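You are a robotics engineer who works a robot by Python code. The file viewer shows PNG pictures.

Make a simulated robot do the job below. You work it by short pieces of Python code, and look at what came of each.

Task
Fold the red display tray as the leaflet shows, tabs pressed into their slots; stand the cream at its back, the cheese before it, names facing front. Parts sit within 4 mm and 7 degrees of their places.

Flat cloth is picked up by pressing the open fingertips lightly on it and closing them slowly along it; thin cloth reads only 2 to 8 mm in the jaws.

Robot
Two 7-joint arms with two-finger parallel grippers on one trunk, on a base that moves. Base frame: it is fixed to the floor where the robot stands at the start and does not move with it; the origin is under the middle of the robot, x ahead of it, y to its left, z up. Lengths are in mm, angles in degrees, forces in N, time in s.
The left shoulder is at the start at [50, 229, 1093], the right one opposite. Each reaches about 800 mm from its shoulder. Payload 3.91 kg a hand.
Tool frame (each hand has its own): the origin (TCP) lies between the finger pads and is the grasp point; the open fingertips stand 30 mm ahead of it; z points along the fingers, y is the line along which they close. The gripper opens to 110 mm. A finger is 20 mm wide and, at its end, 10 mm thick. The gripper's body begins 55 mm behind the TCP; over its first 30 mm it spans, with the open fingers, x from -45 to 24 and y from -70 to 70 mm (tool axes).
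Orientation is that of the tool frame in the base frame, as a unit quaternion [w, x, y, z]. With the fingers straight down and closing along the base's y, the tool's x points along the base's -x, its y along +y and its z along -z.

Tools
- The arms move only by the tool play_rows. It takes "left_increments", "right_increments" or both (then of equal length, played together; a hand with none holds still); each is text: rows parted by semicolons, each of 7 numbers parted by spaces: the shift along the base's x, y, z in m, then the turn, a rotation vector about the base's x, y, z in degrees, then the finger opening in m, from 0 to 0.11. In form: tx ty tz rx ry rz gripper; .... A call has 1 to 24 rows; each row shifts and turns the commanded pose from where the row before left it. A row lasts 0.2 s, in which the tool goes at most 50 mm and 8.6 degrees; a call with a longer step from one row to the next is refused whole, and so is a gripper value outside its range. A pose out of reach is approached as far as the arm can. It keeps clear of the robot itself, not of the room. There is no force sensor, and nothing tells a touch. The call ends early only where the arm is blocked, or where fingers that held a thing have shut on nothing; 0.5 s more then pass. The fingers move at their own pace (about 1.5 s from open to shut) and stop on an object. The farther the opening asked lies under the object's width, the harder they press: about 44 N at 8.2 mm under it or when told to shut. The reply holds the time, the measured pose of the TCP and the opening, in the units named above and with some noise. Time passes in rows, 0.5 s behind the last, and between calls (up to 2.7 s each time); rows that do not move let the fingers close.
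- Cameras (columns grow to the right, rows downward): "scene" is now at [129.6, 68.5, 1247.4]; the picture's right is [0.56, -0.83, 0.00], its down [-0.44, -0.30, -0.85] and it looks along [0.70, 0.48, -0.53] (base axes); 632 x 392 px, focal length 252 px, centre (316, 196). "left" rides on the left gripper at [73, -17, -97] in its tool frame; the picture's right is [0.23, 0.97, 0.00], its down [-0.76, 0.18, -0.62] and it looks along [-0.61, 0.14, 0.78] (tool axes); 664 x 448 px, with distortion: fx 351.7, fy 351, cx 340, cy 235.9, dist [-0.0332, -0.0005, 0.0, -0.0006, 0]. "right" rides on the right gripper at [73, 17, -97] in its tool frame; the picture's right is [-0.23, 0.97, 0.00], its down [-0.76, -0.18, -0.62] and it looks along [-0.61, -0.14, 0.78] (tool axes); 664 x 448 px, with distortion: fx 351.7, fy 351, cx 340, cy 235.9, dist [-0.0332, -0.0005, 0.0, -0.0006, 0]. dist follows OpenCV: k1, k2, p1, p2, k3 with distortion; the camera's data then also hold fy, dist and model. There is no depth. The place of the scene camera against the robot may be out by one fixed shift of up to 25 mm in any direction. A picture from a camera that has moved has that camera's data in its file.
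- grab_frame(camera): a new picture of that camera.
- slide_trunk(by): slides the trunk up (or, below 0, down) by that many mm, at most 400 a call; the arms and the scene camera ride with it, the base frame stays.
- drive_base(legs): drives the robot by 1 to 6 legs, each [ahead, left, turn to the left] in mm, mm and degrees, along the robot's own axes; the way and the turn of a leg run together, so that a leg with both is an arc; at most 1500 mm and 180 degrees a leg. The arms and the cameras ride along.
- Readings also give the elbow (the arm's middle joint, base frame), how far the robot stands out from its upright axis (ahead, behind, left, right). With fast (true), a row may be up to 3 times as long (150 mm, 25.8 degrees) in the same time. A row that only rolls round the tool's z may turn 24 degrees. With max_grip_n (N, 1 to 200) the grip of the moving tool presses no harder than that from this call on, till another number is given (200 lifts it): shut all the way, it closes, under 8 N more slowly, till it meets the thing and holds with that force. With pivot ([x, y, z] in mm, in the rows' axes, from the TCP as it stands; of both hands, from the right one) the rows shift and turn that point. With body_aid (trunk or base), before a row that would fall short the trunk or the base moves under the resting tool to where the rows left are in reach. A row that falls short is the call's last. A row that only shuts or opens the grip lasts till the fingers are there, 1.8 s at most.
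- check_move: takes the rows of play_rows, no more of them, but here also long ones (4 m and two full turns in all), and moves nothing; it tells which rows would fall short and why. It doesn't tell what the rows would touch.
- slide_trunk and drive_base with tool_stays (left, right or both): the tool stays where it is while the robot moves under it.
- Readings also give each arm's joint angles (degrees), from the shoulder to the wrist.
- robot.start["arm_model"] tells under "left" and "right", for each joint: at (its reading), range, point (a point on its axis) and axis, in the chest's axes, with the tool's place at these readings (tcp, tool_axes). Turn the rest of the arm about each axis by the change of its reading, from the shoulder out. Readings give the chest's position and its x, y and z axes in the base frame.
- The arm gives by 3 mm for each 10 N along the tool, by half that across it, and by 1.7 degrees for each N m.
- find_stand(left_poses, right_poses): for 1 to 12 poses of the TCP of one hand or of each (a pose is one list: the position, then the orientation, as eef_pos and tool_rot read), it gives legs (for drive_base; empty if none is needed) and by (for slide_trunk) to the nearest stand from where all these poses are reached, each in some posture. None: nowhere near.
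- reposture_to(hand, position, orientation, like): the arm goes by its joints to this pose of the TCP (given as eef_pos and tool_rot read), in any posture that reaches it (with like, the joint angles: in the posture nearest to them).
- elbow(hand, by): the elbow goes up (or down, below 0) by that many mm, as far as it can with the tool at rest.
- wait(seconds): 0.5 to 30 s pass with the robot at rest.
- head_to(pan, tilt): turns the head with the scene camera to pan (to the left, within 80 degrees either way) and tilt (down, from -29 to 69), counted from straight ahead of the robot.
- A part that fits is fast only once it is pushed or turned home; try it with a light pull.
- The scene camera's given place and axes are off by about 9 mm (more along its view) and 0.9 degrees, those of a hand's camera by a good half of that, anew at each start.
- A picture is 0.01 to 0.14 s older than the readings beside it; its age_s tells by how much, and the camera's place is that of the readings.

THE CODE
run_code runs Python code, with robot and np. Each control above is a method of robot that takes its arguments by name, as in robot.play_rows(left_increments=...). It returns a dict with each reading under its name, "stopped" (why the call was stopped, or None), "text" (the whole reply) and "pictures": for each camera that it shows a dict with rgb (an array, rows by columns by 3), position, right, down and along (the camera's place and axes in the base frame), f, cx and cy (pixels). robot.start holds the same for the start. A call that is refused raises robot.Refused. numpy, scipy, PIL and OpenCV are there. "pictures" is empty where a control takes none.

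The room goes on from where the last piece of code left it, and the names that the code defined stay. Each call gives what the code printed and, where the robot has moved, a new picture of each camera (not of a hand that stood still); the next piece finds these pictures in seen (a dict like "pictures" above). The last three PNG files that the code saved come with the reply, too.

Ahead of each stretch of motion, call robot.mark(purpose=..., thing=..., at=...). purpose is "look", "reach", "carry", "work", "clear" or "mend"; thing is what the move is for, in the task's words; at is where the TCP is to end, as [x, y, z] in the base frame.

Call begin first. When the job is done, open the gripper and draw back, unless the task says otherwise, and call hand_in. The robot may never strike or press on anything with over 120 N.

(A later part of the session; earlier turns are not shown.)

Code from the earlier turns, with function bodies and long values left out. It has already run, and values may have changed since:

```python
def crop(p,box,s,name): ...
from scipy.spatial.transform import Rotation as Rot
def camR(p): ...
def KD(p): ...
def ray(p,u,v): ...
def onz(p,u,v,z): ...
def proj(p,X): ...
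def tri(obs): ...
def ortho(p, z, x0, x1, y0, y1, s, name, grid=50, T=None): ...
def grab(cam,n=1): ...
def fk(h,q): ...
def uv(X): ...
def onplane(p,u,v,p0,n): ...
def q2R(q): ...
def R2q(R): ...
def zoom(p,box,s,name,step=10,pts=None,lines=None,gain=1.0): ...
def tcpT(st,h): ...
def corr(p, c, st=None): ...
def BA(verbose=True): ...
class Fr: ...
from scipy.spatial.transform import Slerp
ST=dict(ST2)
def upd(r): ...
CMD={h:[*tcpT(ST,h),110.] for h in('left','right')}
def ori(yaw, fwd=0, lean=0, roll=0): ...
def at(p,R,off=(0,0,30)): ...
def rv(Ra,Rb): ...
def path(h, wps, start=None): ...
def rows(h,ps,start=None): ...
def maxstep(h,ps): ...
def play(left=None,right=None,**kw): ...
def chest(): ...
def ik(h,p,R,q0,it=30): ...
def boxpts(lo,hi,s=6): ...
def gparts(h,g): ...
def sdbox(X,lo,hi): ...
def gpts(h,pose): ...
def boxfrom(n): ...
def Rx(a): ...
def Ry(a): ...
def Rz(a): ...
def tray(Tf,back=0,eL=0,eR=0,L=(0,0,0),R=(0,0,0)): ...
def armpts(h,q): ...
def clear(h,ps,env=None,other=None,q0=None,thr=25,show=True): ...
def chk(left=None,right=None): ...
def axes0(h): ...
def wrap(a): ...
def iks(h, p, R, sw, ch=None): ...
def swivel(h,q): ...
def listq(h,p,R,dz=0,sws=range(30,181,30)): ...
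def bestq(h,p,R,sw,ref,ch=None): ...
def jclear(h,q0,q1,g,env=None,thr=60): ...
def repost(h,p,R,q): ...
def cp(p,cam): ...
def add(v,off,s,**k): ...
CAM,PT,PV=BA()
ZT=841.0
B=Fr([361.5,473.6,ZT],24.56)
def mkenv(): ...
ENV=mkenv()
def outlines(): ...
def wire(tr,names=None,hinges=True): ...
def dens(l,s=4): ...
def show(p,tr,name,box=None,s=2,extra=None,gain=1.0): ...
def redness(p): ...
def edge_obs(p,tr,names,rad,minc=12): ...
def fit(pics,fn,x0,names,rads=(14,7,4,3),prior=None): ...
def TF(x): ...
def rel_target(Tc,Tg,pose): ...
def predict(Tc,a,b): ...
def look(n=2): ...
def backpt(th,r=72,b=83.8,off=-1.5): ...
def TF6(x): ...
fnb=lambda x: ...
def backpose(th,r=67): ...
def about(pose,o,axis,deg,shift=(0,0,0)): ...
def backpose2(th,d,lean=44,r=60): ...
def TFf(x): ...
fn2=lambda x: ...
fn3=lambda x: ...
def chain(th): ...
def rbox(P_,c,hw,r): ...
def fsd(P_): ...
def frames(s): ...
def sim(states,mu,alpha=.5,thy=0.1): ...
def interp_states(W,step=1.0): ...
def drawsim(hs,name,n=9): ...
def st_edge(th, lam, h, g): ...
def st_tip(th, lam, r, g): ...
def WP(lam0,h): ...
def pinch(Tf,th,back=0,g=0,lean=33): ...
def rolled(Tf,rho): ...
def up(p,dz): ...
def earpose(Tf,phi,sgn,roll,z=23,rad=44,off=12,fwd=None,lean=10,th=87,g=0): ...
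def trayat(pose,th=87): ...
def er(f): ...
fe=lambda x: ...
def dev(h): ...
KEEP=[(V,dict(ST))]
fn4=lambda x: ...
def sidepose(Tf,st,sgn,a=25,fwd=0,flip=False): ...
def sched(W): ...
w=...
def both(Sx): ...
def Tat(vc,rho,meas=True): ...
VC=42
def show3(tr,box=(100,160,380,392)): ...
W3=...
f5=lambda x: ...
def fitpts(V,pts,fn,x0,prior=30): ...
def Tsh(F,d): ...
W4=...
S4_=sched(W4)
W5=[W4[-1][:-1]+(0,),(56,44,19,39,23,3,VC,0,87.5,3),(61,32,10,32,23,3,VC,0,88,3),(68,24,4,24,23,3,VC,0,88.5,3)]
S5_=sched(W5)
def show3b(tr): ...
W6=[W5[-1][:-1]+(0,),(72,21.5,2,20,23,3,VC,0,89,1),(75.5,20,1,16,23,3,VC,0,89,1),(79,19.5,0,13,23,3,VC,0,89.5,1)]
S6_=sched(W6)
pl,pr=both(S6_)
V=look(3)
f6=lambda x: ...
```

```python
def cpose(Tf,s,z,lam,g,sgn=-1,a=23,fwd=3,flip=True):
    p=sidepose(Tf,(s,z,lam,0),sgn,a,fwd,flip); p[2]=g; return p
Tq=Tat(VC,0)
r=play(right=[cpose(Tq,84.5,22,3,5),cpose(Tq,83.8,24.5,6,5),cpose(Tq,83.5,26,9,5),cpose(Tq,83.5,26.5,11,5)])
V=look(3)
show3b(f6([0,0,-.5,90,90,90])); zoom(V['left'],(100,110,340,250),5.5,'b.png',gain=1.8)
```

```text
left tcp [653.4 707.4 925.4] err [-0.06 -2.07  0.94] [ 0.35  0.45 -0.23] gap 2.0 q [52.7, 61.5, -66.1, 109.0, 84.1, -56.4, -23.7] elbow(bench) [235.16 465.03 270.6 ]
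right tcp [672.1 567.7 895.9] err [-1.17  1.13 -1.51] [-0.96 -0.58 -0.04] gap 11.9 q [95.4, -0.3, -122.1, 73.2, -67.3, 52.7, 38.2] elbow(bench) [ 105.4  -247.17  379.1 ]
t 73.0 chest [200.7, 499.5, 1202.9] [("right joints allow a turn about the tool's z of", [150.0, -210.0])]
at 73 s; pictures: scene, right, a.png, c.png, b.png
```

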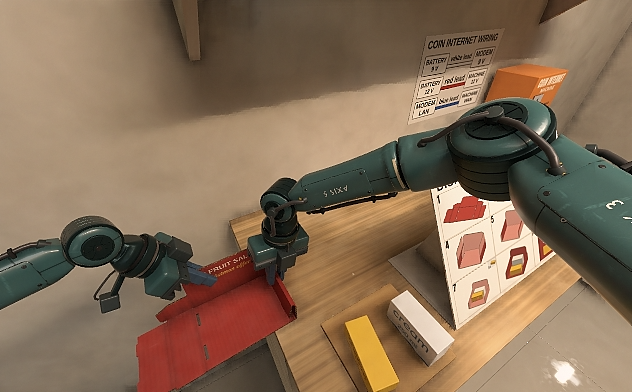

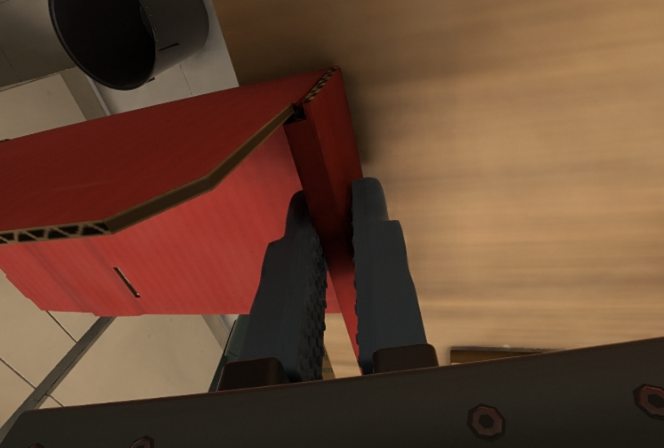

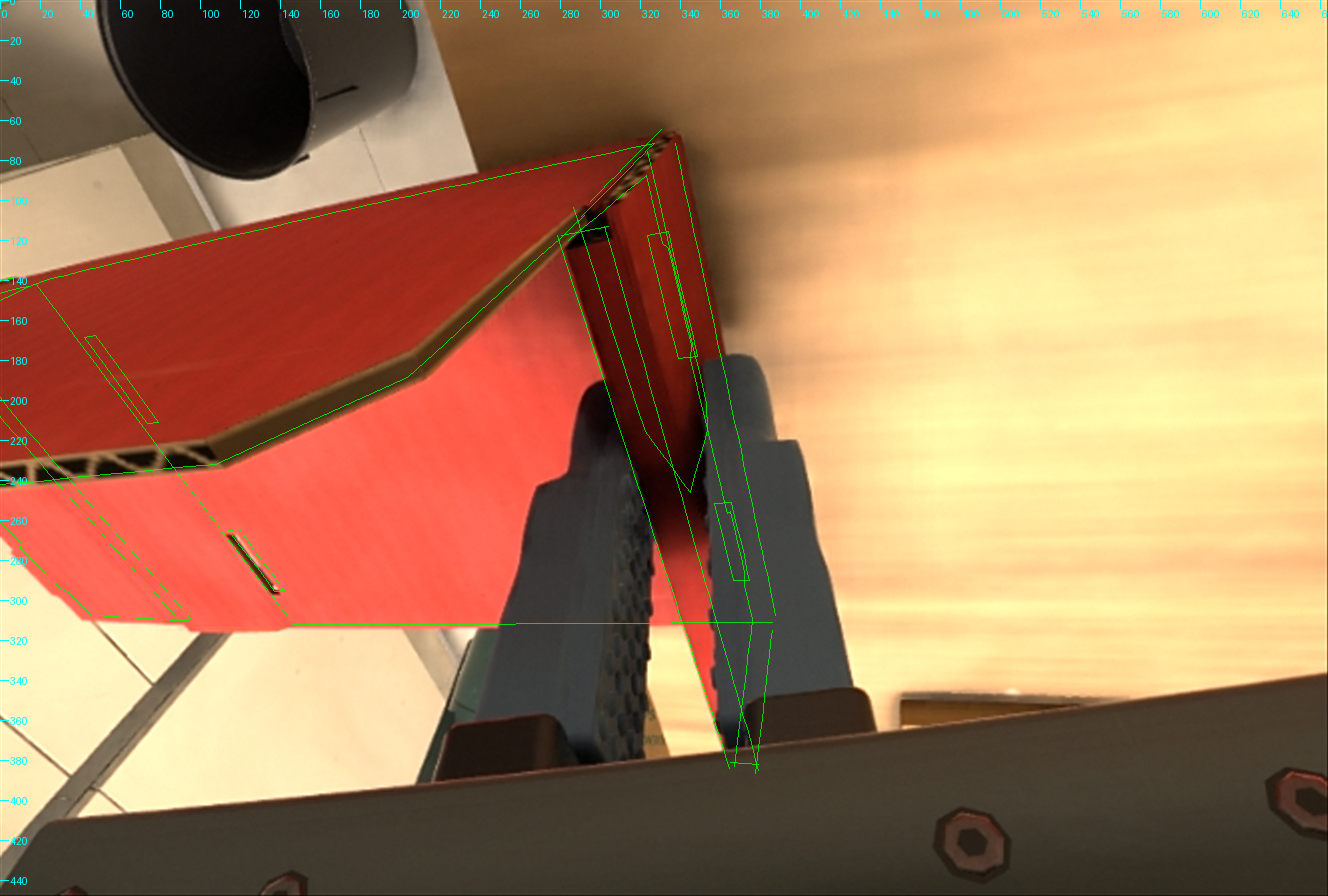

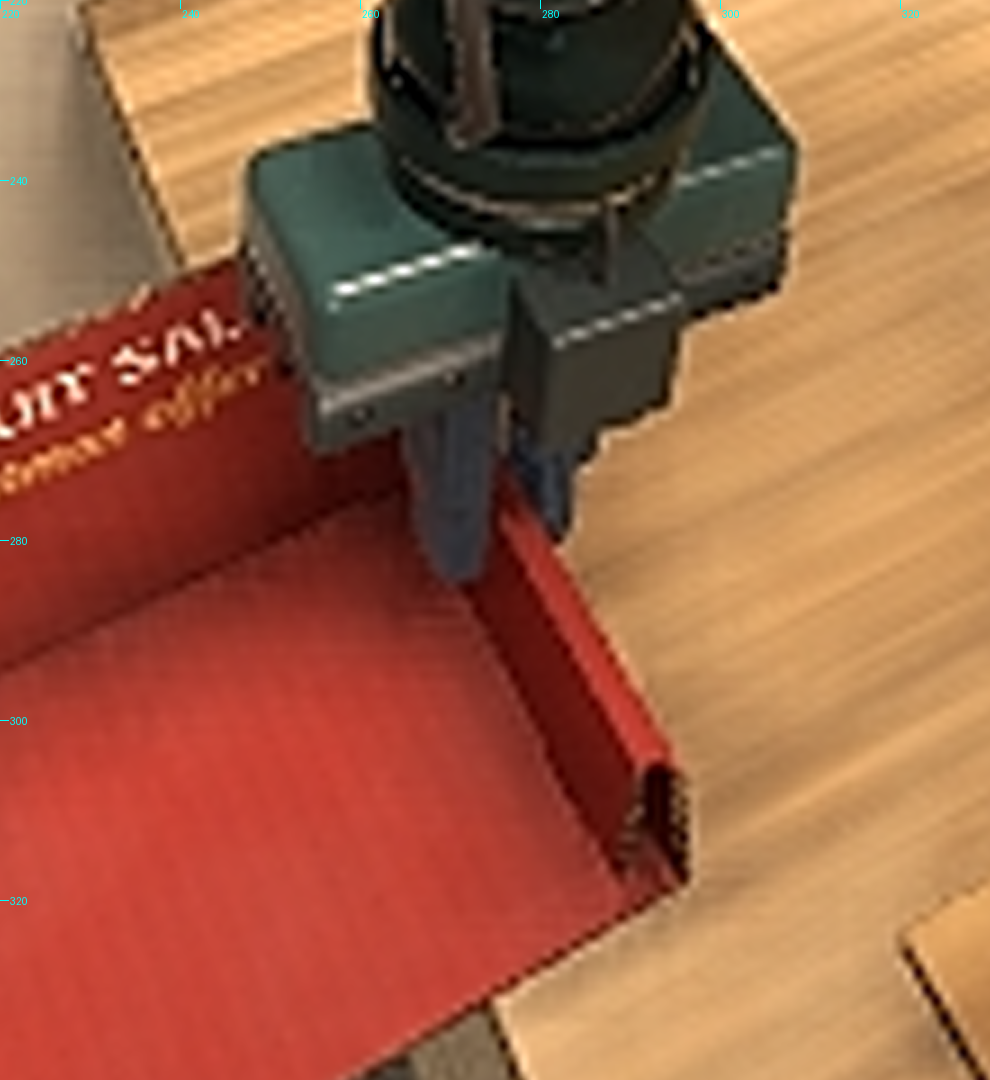

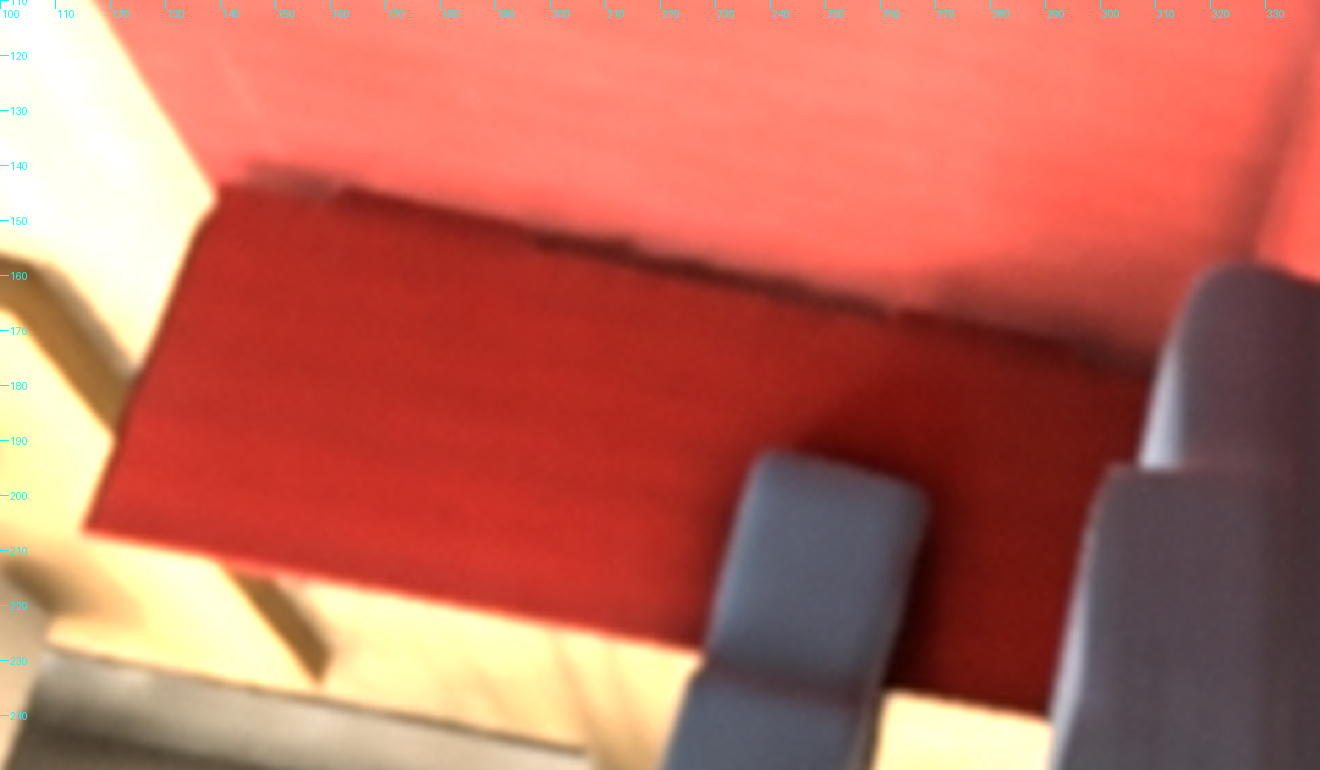

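```python
r=play(right=[cpose(Tq,84,27,9,0),cpose(Tq,84.8,27,6.5,0),cpose(Tq,85.5,26.5,4,0),cpose(Tq,86,26,1.5,0),cpose(Tq,86.3,25.5,0,0)])
V=look(3)
show3b(f6([0,0,-.5,90,90,90])); zoom(V['left'],(100,110,340,250),5.5,'b.png',gain=1.8)
```

```text
left tcp [653.4 709.3 923.8] err [-0.06 -0.17 -0.66] [-0.18  0.06 -0.22] gap 2.0 q [52.3, 61.6, -66.0, 109.0, 84.1, -55.6, -23.9] elbow(bench) [232.57 466.1  269.7 ]
right tcp [671.7 568.2 898.5] err [-0.25 -0.97  1.54] [ 0.06 -0.29 -0.15] gap 8.1 q [98.5, -6.6, -126.0, 72.2, -70.6, 56.4, 45.1] elbow(bench) [ 117.76 -215.55  396.1 ]
t 74.6 chest [200.8, 499.5, 1202.9] [("right joints allow a turn about the tool's z of", [140.0, -210.0])]
at 75 s; pictures: scene, right, a.png, c.png, b.png
```

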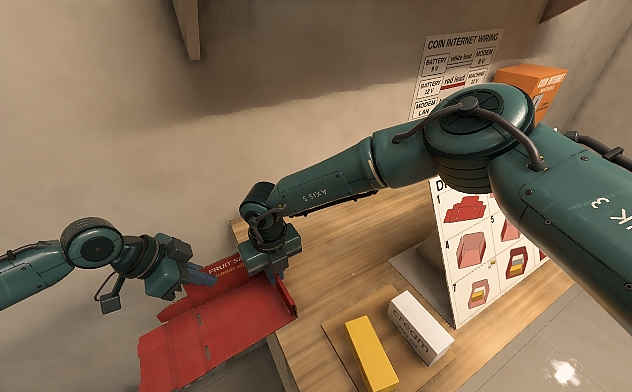

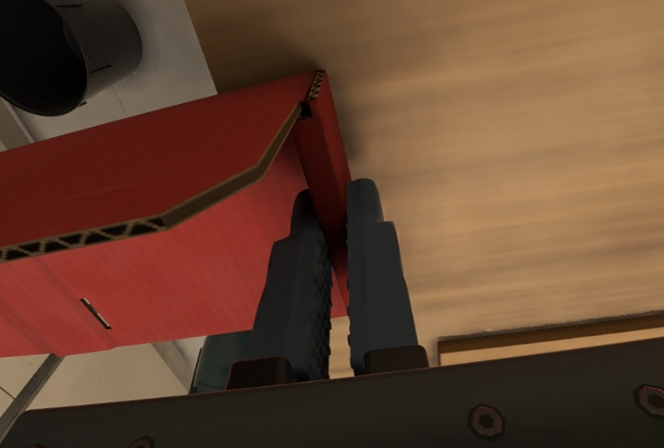

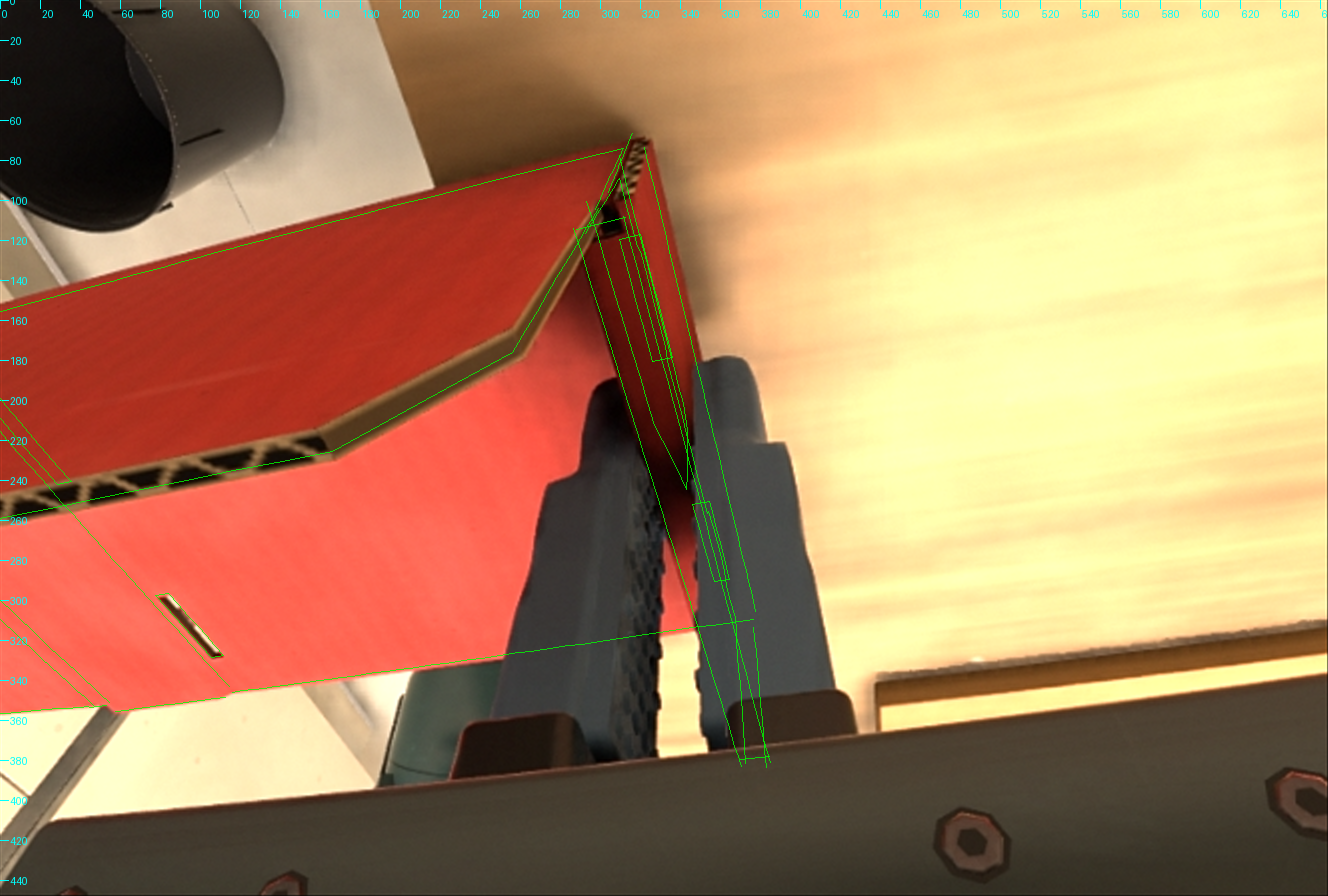

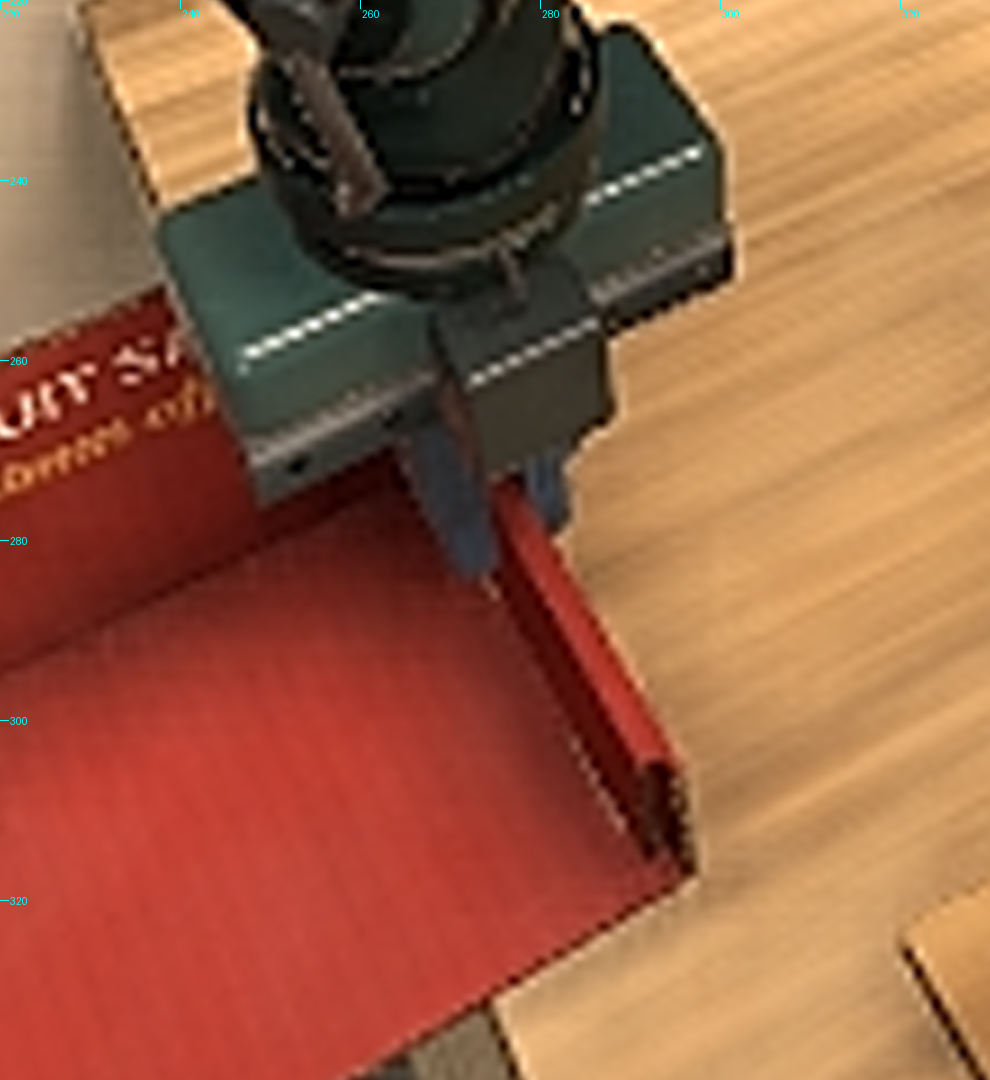

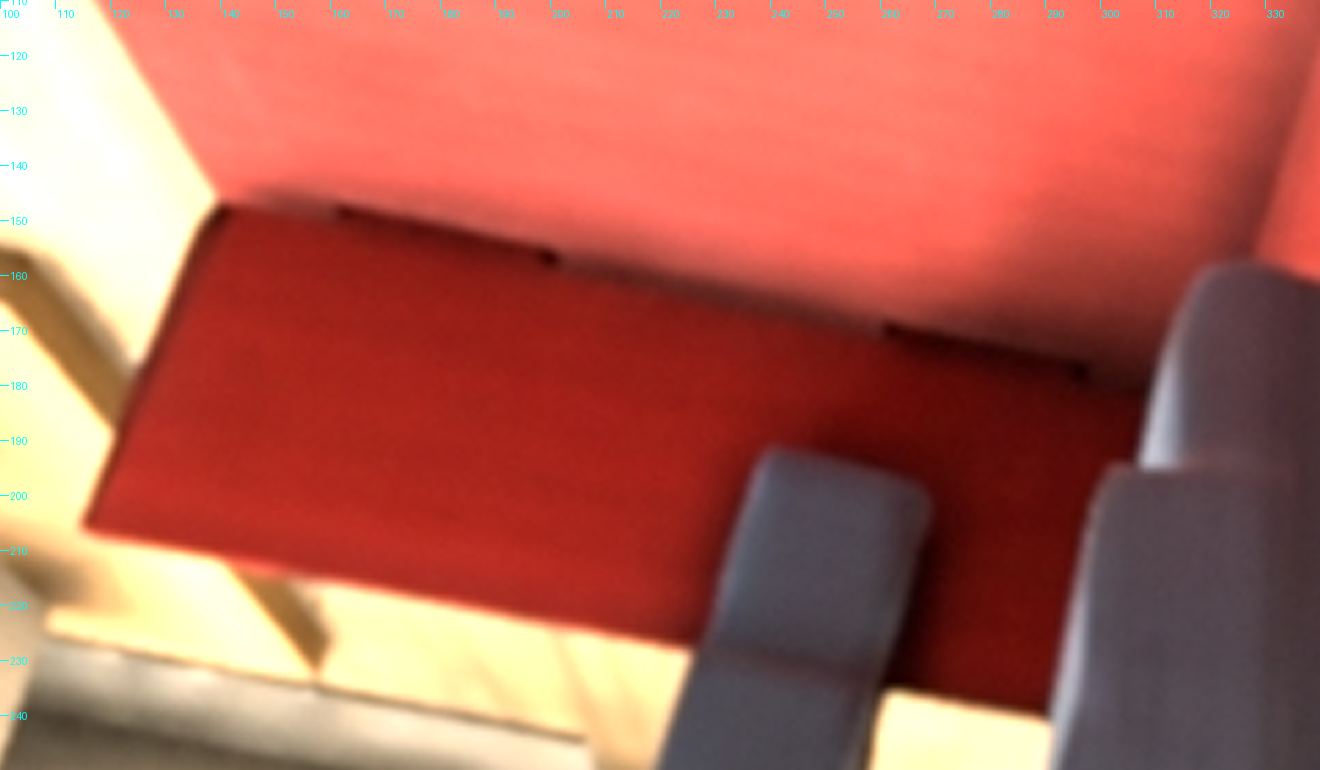

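```python
fn7=lambda x:tray(TF(x),back=x[4],eR=90,R=(90,90,90))
xr=fit([V['scene'],V['right']],fn7,[297,43,27,0,89.5],['base','sideL','spineL','innerL','back','earL'],rads=(5,3,3),prior=[3,3,1,1,2])
Tnow=TF(xr[:3]); T2=Fr(B([363,-135,0]),24.6)
pg,Rg=rel_target(Tnow,T2,CMD['right'])
pr=[CMD['right']]*4+path('right',[(pg,Rg,0,11)])
for i,p in enumerate(pr[4:]): p[0]=p[0]+[0,0,np.interp(i,[0,1,8,10],[1.5,2.5,2.5,0.3])]
def el(f,Tf,roll=None): return earpose(Tf,f,1,np.interp(f,[0,165],[90,0]) if roll is None else roll,off=np.interp(f,[0,80,165],[12.5,14,12]),lean=12,th=89)
e0=el(-16,T2)
ret=pinch(Tat(VC,0,False),89.5,78,30)
Rm_=Slerp([0,1],Rot.from_matrix([ret[1],e0[1]]))
opn=[CMD['left'][0],CMD['left'][1],26]
pl=[opn]+path('left',[(*ret,4),(e0[0]+T2.R@[0,25,62],Rm_(.8).as_matrix(),0,8),(e0[0]+[0,0,35],e0[1],0,2),(*e0,3)],start=opn)
def traybyR(pose):
    F=Fr([0,0,0],0); Rr=pose[1]@CMD['right'][1].T; F.R=Rr@Tnow.R; F.o=Rr@(Tnow.o-CMD['right'][0])+pose[0]; return F
dyn=lambda i:tray(traybyR(pr[min(i,len(pr)-1)]),back=89,eR=90,R=(90,90,90))
ql=clear('left',pl,env={**ENV,'dyn':dyn},other=pr,thr=22); qr=clear('right',pr,other=pl,thr=45); chk(pl,pr)
phis=np.linspace(-5,164,18); pe=[el(f,T2) for f in phis]
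qe=clear('left',pe,env={**ENV,'dyn':lambda i:tray(T2,back=89,eL=max(phis[i],0))},other=pr[-1:],q0=ql[-1],thr=30)
```

```text
fit [297.51  41.77  26.89   0.88  89.84] n [177, 83] med 0.39
left steps [29.1  2.1] ikerr 0.2 q end [ 67.62  27.97 -74.05  68.1   75.71 -76.66 -29.02] 
  near: {('finger', 'back'): (9.4, 1), ('body', 'back'): (16.0, 17), ('finger', 'earL'): (8.2, 17), ('finger', 'bench'): (20.5, 17), ('finger', 'sideL'): (21.3, 17)}
right steps [21.4  0.2] ikerr 0.3 q end [  91.19    4.02 -123.9    47.58  -65.61   63.72   14.2 ] 
  near: {('finger', 'bench'): (25.5, 3), ('arm', 'leaf'): (16.5, 14)}
every row is in reach
every row is in reach
left steps [129.   21.2] ikerr 0.3 q end [ 61.39  18.24 -68.76  76.6   54.04 -79.98  77.03] 
  near: {('finger', 'bench'): (19.6, 17), ('finger', 'earL'): (-1.4, 17), ('finger', 'sideL'): (17.5, 12), ('finger', 'spineL'): (17.8, 1), ('finger', 'innerL'): (18.2, 4), ('body', 'back'): (2.9, 17), ('finger', 'base'): (16.6, 17), ('finger', 'back'): (12.2, 17), ('body', 'other_body'): (9.6, 17), ('body2', 'other_body'): (23.2, 17)}
at 75 s; pictures: scene
```

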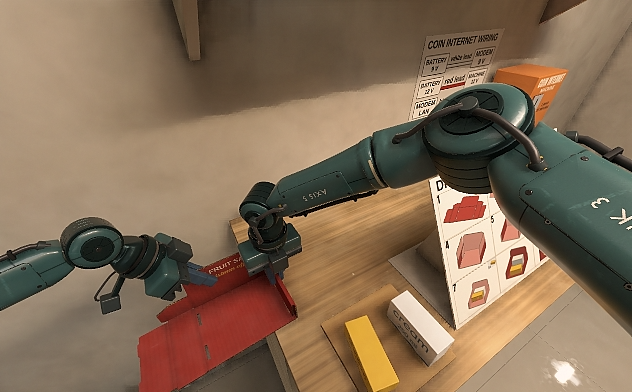

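```python
T2=Fr(B([366,-126,0]),24.6)
pg,Rg=rel_target(Tnow,T2,CMD['right'])
pr=[list(CMD['right']) for _ in range(4)]+path('right',[(pg,Rg,0,11)])
for i,p in enumerate(pr[4:]): p[0]=p[0]+[0,0,np.interp(i,[0,1,8,10],[1.5,2.5,2.5,0.3])]
def el(f,Tf,roll=None,lean=None,fwd=None): return earpose(Tf,f,1,np.interp(f,[0,165],[90,0]) if roll is None else roll,z=np.interp(f,[0,165],[23,22]),off=np.interp(f,[0,80,165],[12.5,14,11.5]),lean=np.interp(f,[0,165],[14,26]) if lean is None else lean,fwd=np.interp(f,[0,60,165],[0,4,22]) if fwd is None else fwd,th=89)
e0=el(-16,T2)
Rm_=Slerp([0,1],Rot.from_matrix([ret[1],e0[1]]))
pl=[opn]+path('left',[(*ret,4),(e0[0]+T2.R@[0,25,62],Rm_(.8).as_matrix(),0,8),(e0[0]+[0,0,35],e0[1],0,2),(*e0,3)],start=opn)
ql=clear('left',pl,env={**ENV,'dyn':dyn},other=pr,thr=15)
pe=[el(f,T2) for f in phis]
qe=clear('left',pe,env={**ENV,'dyn':lambda i:tray(T2,back=89,eL=max(phis[i],0))},other=pr[-1:],q0=ql[-1],thr=30)
robot.mark(purpose='carry',thing='red display tray',at=[float(v) for v in pg])
r=play(left=pl,right=pr)
V=look(3); KEEP.append((V,dict(ST)))
NL=['base','sideL','spineL','innerL','back','earL']
x=fit([V['scene']],fn7,[366,-126,24.6,0,89.5],NL,rads=(10,5,3),prior=[5,5,2,1,3])
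x=fit([V['left']],fn7,x,NL,rads=(10,5,3),prior=[5,5,2,1,3])
show(V['left'],fn7(x),'a.png');show(V['scene'],fn7(x),'c.png',box=(180,170,380,350),s=6)
```

```text
left steps [29.   1.9] ikerr 0.3 q end [ 66.65  30.38 -73.1   69.72  76.69 -75.08 -30.3 ] 
  near: {('finger', 'back'): (9.3, 1), ('finger', 'earL'): (8.2, 17)}
left steps [124.   19.2] ikerr 0.2 q end [ 50.47  26.88 -64.39  92.62  36.92 -67.71  87.18] 
  near: {('finger', 'bench'): (14.7, 17), ('finger', 'earL'): (-1.2, 11), ('finger', 'sideL'): (14.1, 12), ('finger', 'spineL'): (16.4, 5), ('finger', 'innerL'): (17.0, 4), ('body', 'back'): (13.7, 17), ('finger', 'base'): (11.7, 17), ('finger', 'back'): (12.3, 17), ('body', 'other_body'): (29.0, 17)}
left tcp [775.6 667.6 892. ] err [ 0.42 -1.28 -0.68] [ 0.25 -0.23 -0.05] gap 0.0 q [66.4, 30.2, -72.7, 69.7, 76.2, -75.2, -30.4] elbow(bench) [294.05 302.77 255.9 ]
right tcp [801.8 441.8 898.6] err [ 0.51 -1.02  1.34] [-0.06 -0.07  0.24] gap 8.4 q [90.8, 3.0, -123.0, 46.9, -66.4, 64.3, 14.7] elbow(bench) [ 100.79 -264.96  354.6 ]
t 79.1 chest [200.8, 499.5, 1202.5] [("left joints allow a turn about the tool's z of", [140.0, -250.0]), ("right joints allow a turn about the tool's z of", [160.0, -180.0])]
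fit [ 366.   -128.59   25.09   -2.     84.66] n [204] med 0.16
fit [ 361.22 -130.11   24.77   -1.25   84.9 ] n [99] med 0.27
at 79 s; pictures: scene, right, left, a.png, c.png
```

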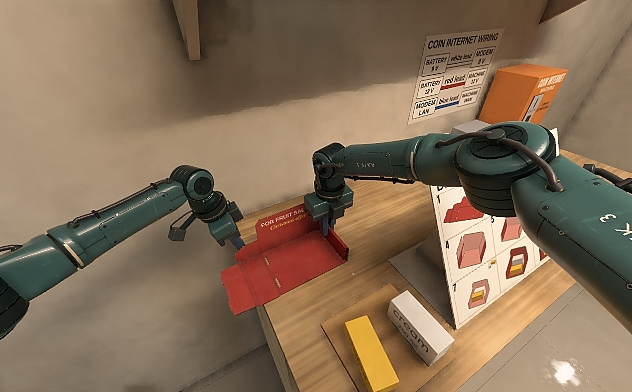

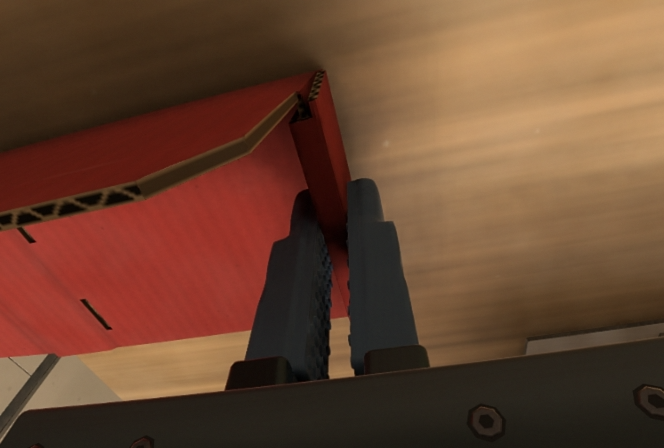

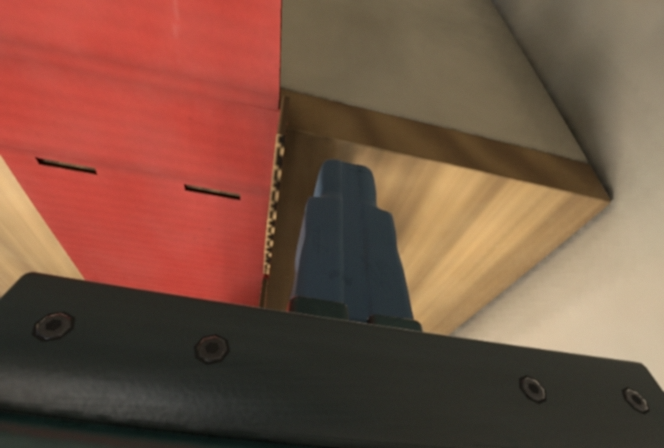

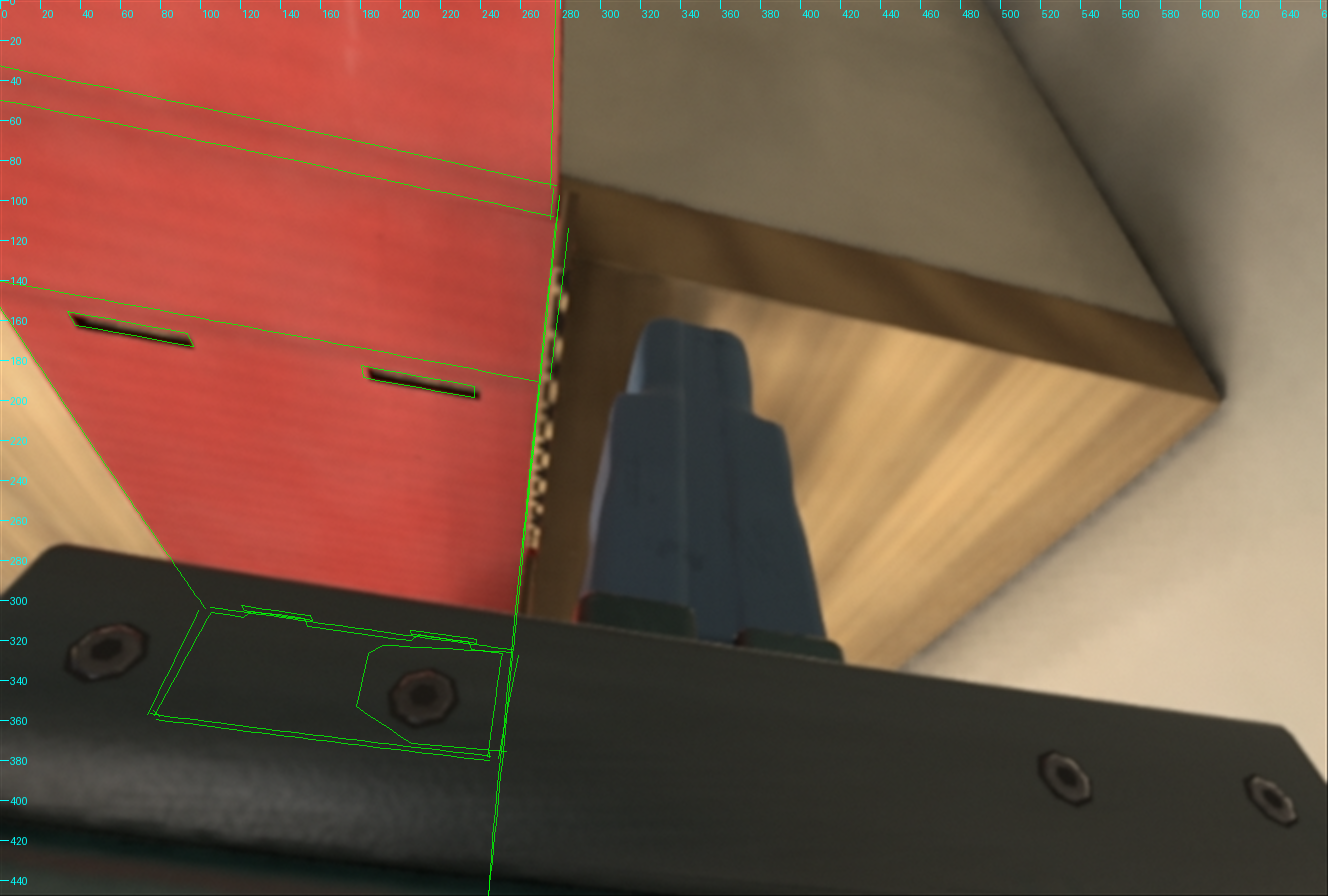

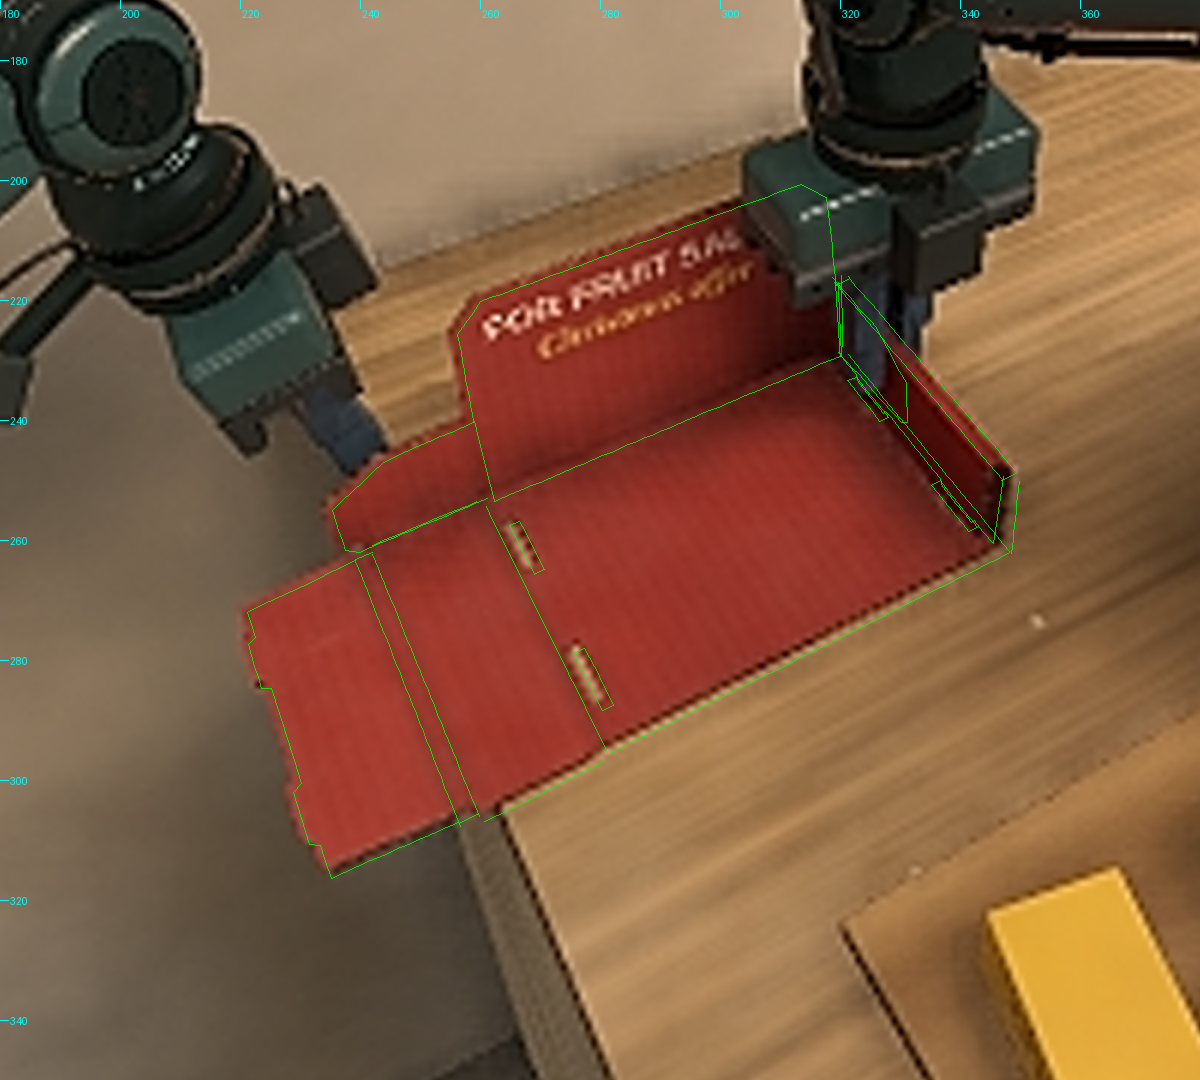

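```python
fn8=lambda x:tray(TF(x),back=84.8,eR=90,R=(90,90,90))
x=fit([V['left']],fn8,[364,-129,24.7,0],['base'],rads=(10,5,3),prior=[5,5,2,3])
x=fit([V['left']],fn8,[364,-129,24.7,0],['base'],rads=(10,5,3),prior=[5,5,2,.02])
x=fit([V['scene']],fn8,[366,-128,24.7,0],NL,rads=(10,5,3),prior=[5,5,2,.02])
x=fit([V['right']],fn8,[366,-127,24.7,0],NL,rads=(7,5,3),prior=[5,5,2,.02])
print('corner',B.inv(onz(V['left'],609,198,ZT)),B.inv(onz(V['left'],400,153,ZT)),B.inv(PT['tabBL']))
print('scene edge',B.inv(onz(V['scene'],264,305,ZT)),B.inv(onz(V['scene'],285,350,ZT)),'speck',B.inv(onz(V['scene'],352.9,273.4,ZT)),B.inv(PT['speck']))
t,Rm=tcpT(ST,'left'); print(proj(V['left'],t+Rm@[10,0,30]), (V['left']['position']-t)@Rm)
zoom(V['left'],(0,60,420,260),3.4,'a.png',pts=proj(V['left'],[t+Rm@c for c in([10,0,30],[10,10,30],[10,-10,30])]),gain=1.4)
```

```text
fit [ 363.16 -128.29   24.96    0.38] n [57] med 0.15
fit [ 362.72 -128.69   24.94    0.  ] n [56] med 0.15
fit [ 364.64 -128.59   25.14   -0.  ] n [204] med 0.22
fit [ 363.96 -126.64   25.46    0.  ] n [89] med 0.43
corner [593.02   1.52   0.  ] [481.92  -0.46   0.  ] [595.41  -0.02  -0.63]
scene edge [293.97  -0.76   0.  ] [191.86  -4.4    0.  ] speck [ 264.03 -210.09    0.  ] [ 265.21 -209.48   -0.68]
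[[350.19 157.5 ]] [ 69.   -18.75 -95.59]
at 79 s; pictures: a.png
```

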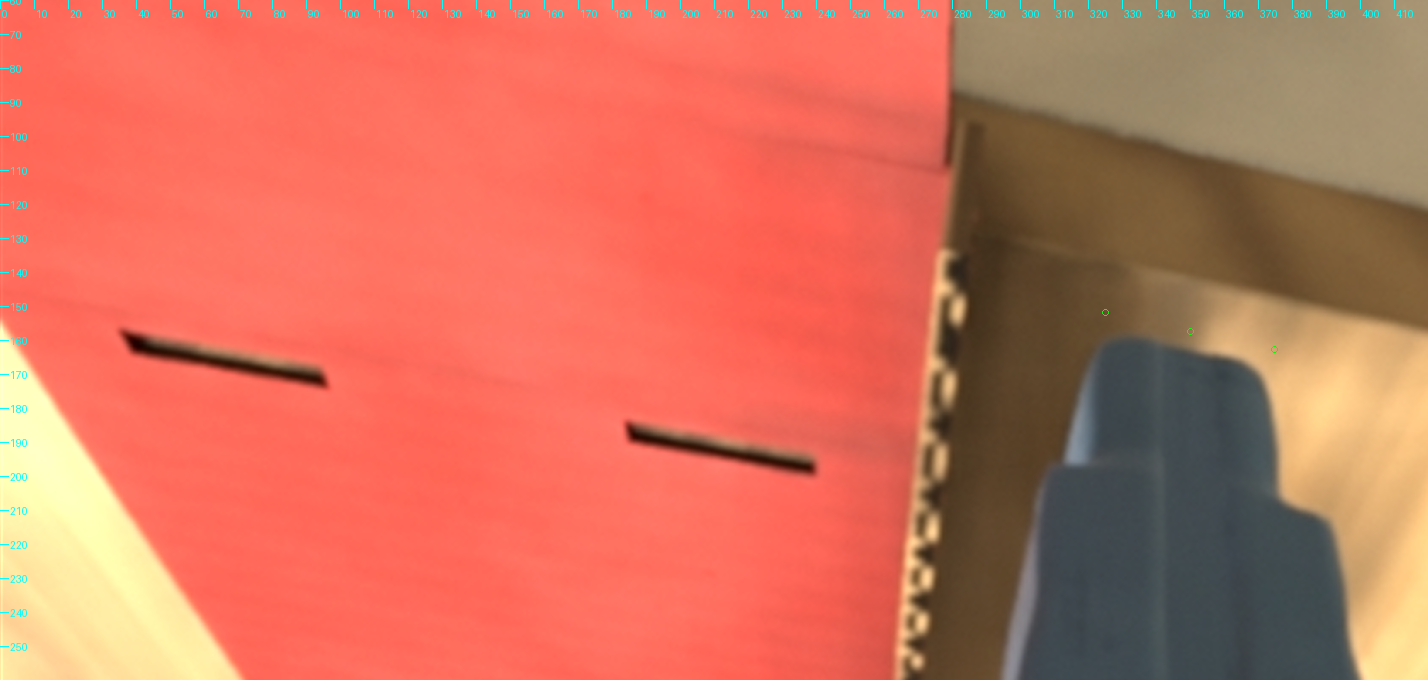

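```python
T3=Fr(B([364,-128,0]),25.1)
def el(f,Tf,roll=None,lean=None,fwd=None): return earpose(Tf,f,1,np.interp(f,[0,165],[90,0]) if roll is None else roll,z=np.interp(f,[0,165],[23,21]),off=np.interp(f,[0,80,165],[12.5,14,11.5]),lean=np.interp(f,[0,165],[14,26]) if lean is None else lean,fwd=np.interp(f,[0,60,165],[0,4,22]) if fwd is None else fwd,th=85)
pe=[el(f,T3) for f in list(np.linspace(-6,152,15))+[160,165,166]]
robot.mark(purpose='work',thing='left ear of the red display tray',at=[float(v) for v in pe[-1][0]])
back_=[el(f,T3,0,26,np.interp(f,[60,160],[14,22])) for f in(156,138,118,98,78,60)]
r=play(left=pe+back_)
now=T3.inv(CMD['left'][0]+CMD['left'][1][:,2]*30)
WL1=[(now[1],now[2],26,0,now[0],14,0),(200,22,31,0,35,9,4),(215,0,35,0,35,6,2),(w[0][0]+2,w[0][1]-2,37,0,35,5,4)]
def lside(Sx): return [sidepose(T3,v[:4],1,v[4],v[5]) for v in Sx]
pl=lside(sched(WL1))
trL=lambda L,e=83:tray(T3,back=84.8,eL=e,eR=90,R=(90,90,90),L=L)
clear('left',pl,env={**ENV,**trL((0,0,0))})
robot.mark(purpose='reach',thing='left side wall of the red display tray',at=[float(v) for v in pl[-1][0]])
r=play(left=pl)
V=look(3); KEEP.append((V,dict(ST)))
x=fit([V['left']],fn8,[364,-128,25.1,0],['base','sideL','spineL','innerL'],rads=(10,5,3),prior=[5,5,2,2])
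show(V['left'],trL((0,0,0)),'a.png');show(V['scene'],trL((0,0,0)),'c.png',box=(180,170,380,350),s=6)
```

```text
left tcp [719.9 640.7 892.6] err [ 2.64 -0.25  0.52] [ 0.02  0.03 -0.1 ] gap 0.0 q [47.6, 39.4, -60.2, 100.2, 51.1, -66.9, 79.8] elbow(bench) [253.48 368.7  202.9 ]
right tcp [801.7 441.9 898.5] err [ 0.41 -0.92  1.24] [ 0.06 -0.04 -0.23] gap 8.4 q [90.7, 3.0, -123.1, 46.8, -66.4, 64.2, 15.1] elbow(bench) [ 102.38 -265.8   357.8 ]
t 84.4 chest [201.7, 499.0, 1205.0] [("left joints allow a turn about the tool's z of", [290.0, -140.0])]
left steps [27.2  2.8] ikerr 0.3 q end [ 35.1   51.08 -56.08  94.38  75.28 -46.4   53.76] 
  near: {('finger', 'sideL'): (20.9, 0), ('finger', 'spineL'): (17.7, 0), ('finger', 'innerL'): (3.8, 9)}
left tcp [689.1 708.3 829.8] err [ 1.23 -0.12  0.26] [ 0.4   0.12 -0.04] gap 0.0 q [35.7, 50.9, -56.6, 94.1, 75.2, -46.7, 54.0] elbow(bench) [216.94 434.54 200.5 ]
right tcp [801.7 442.  898.5] err [ 0.41 -0.82  1.24] [-0.05 -0.06 -0.23] gap 8.4 q [90.7, 3.0, -123.1, 46.8, -66.4, 64.2, 15.1] elbow(bench) [ 102.38 -265.8   357.8 ]
t 87.1 chest [201.6, 499.0, 1205.0] [("left joints allow a turn about the tool's z of", [230.0, -120.0])]
fit [ 366.06 -126.71   24.59   -0.69] n [47] med 0.19
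at 87 s; pictures: scene, left, a.png, c.png
```

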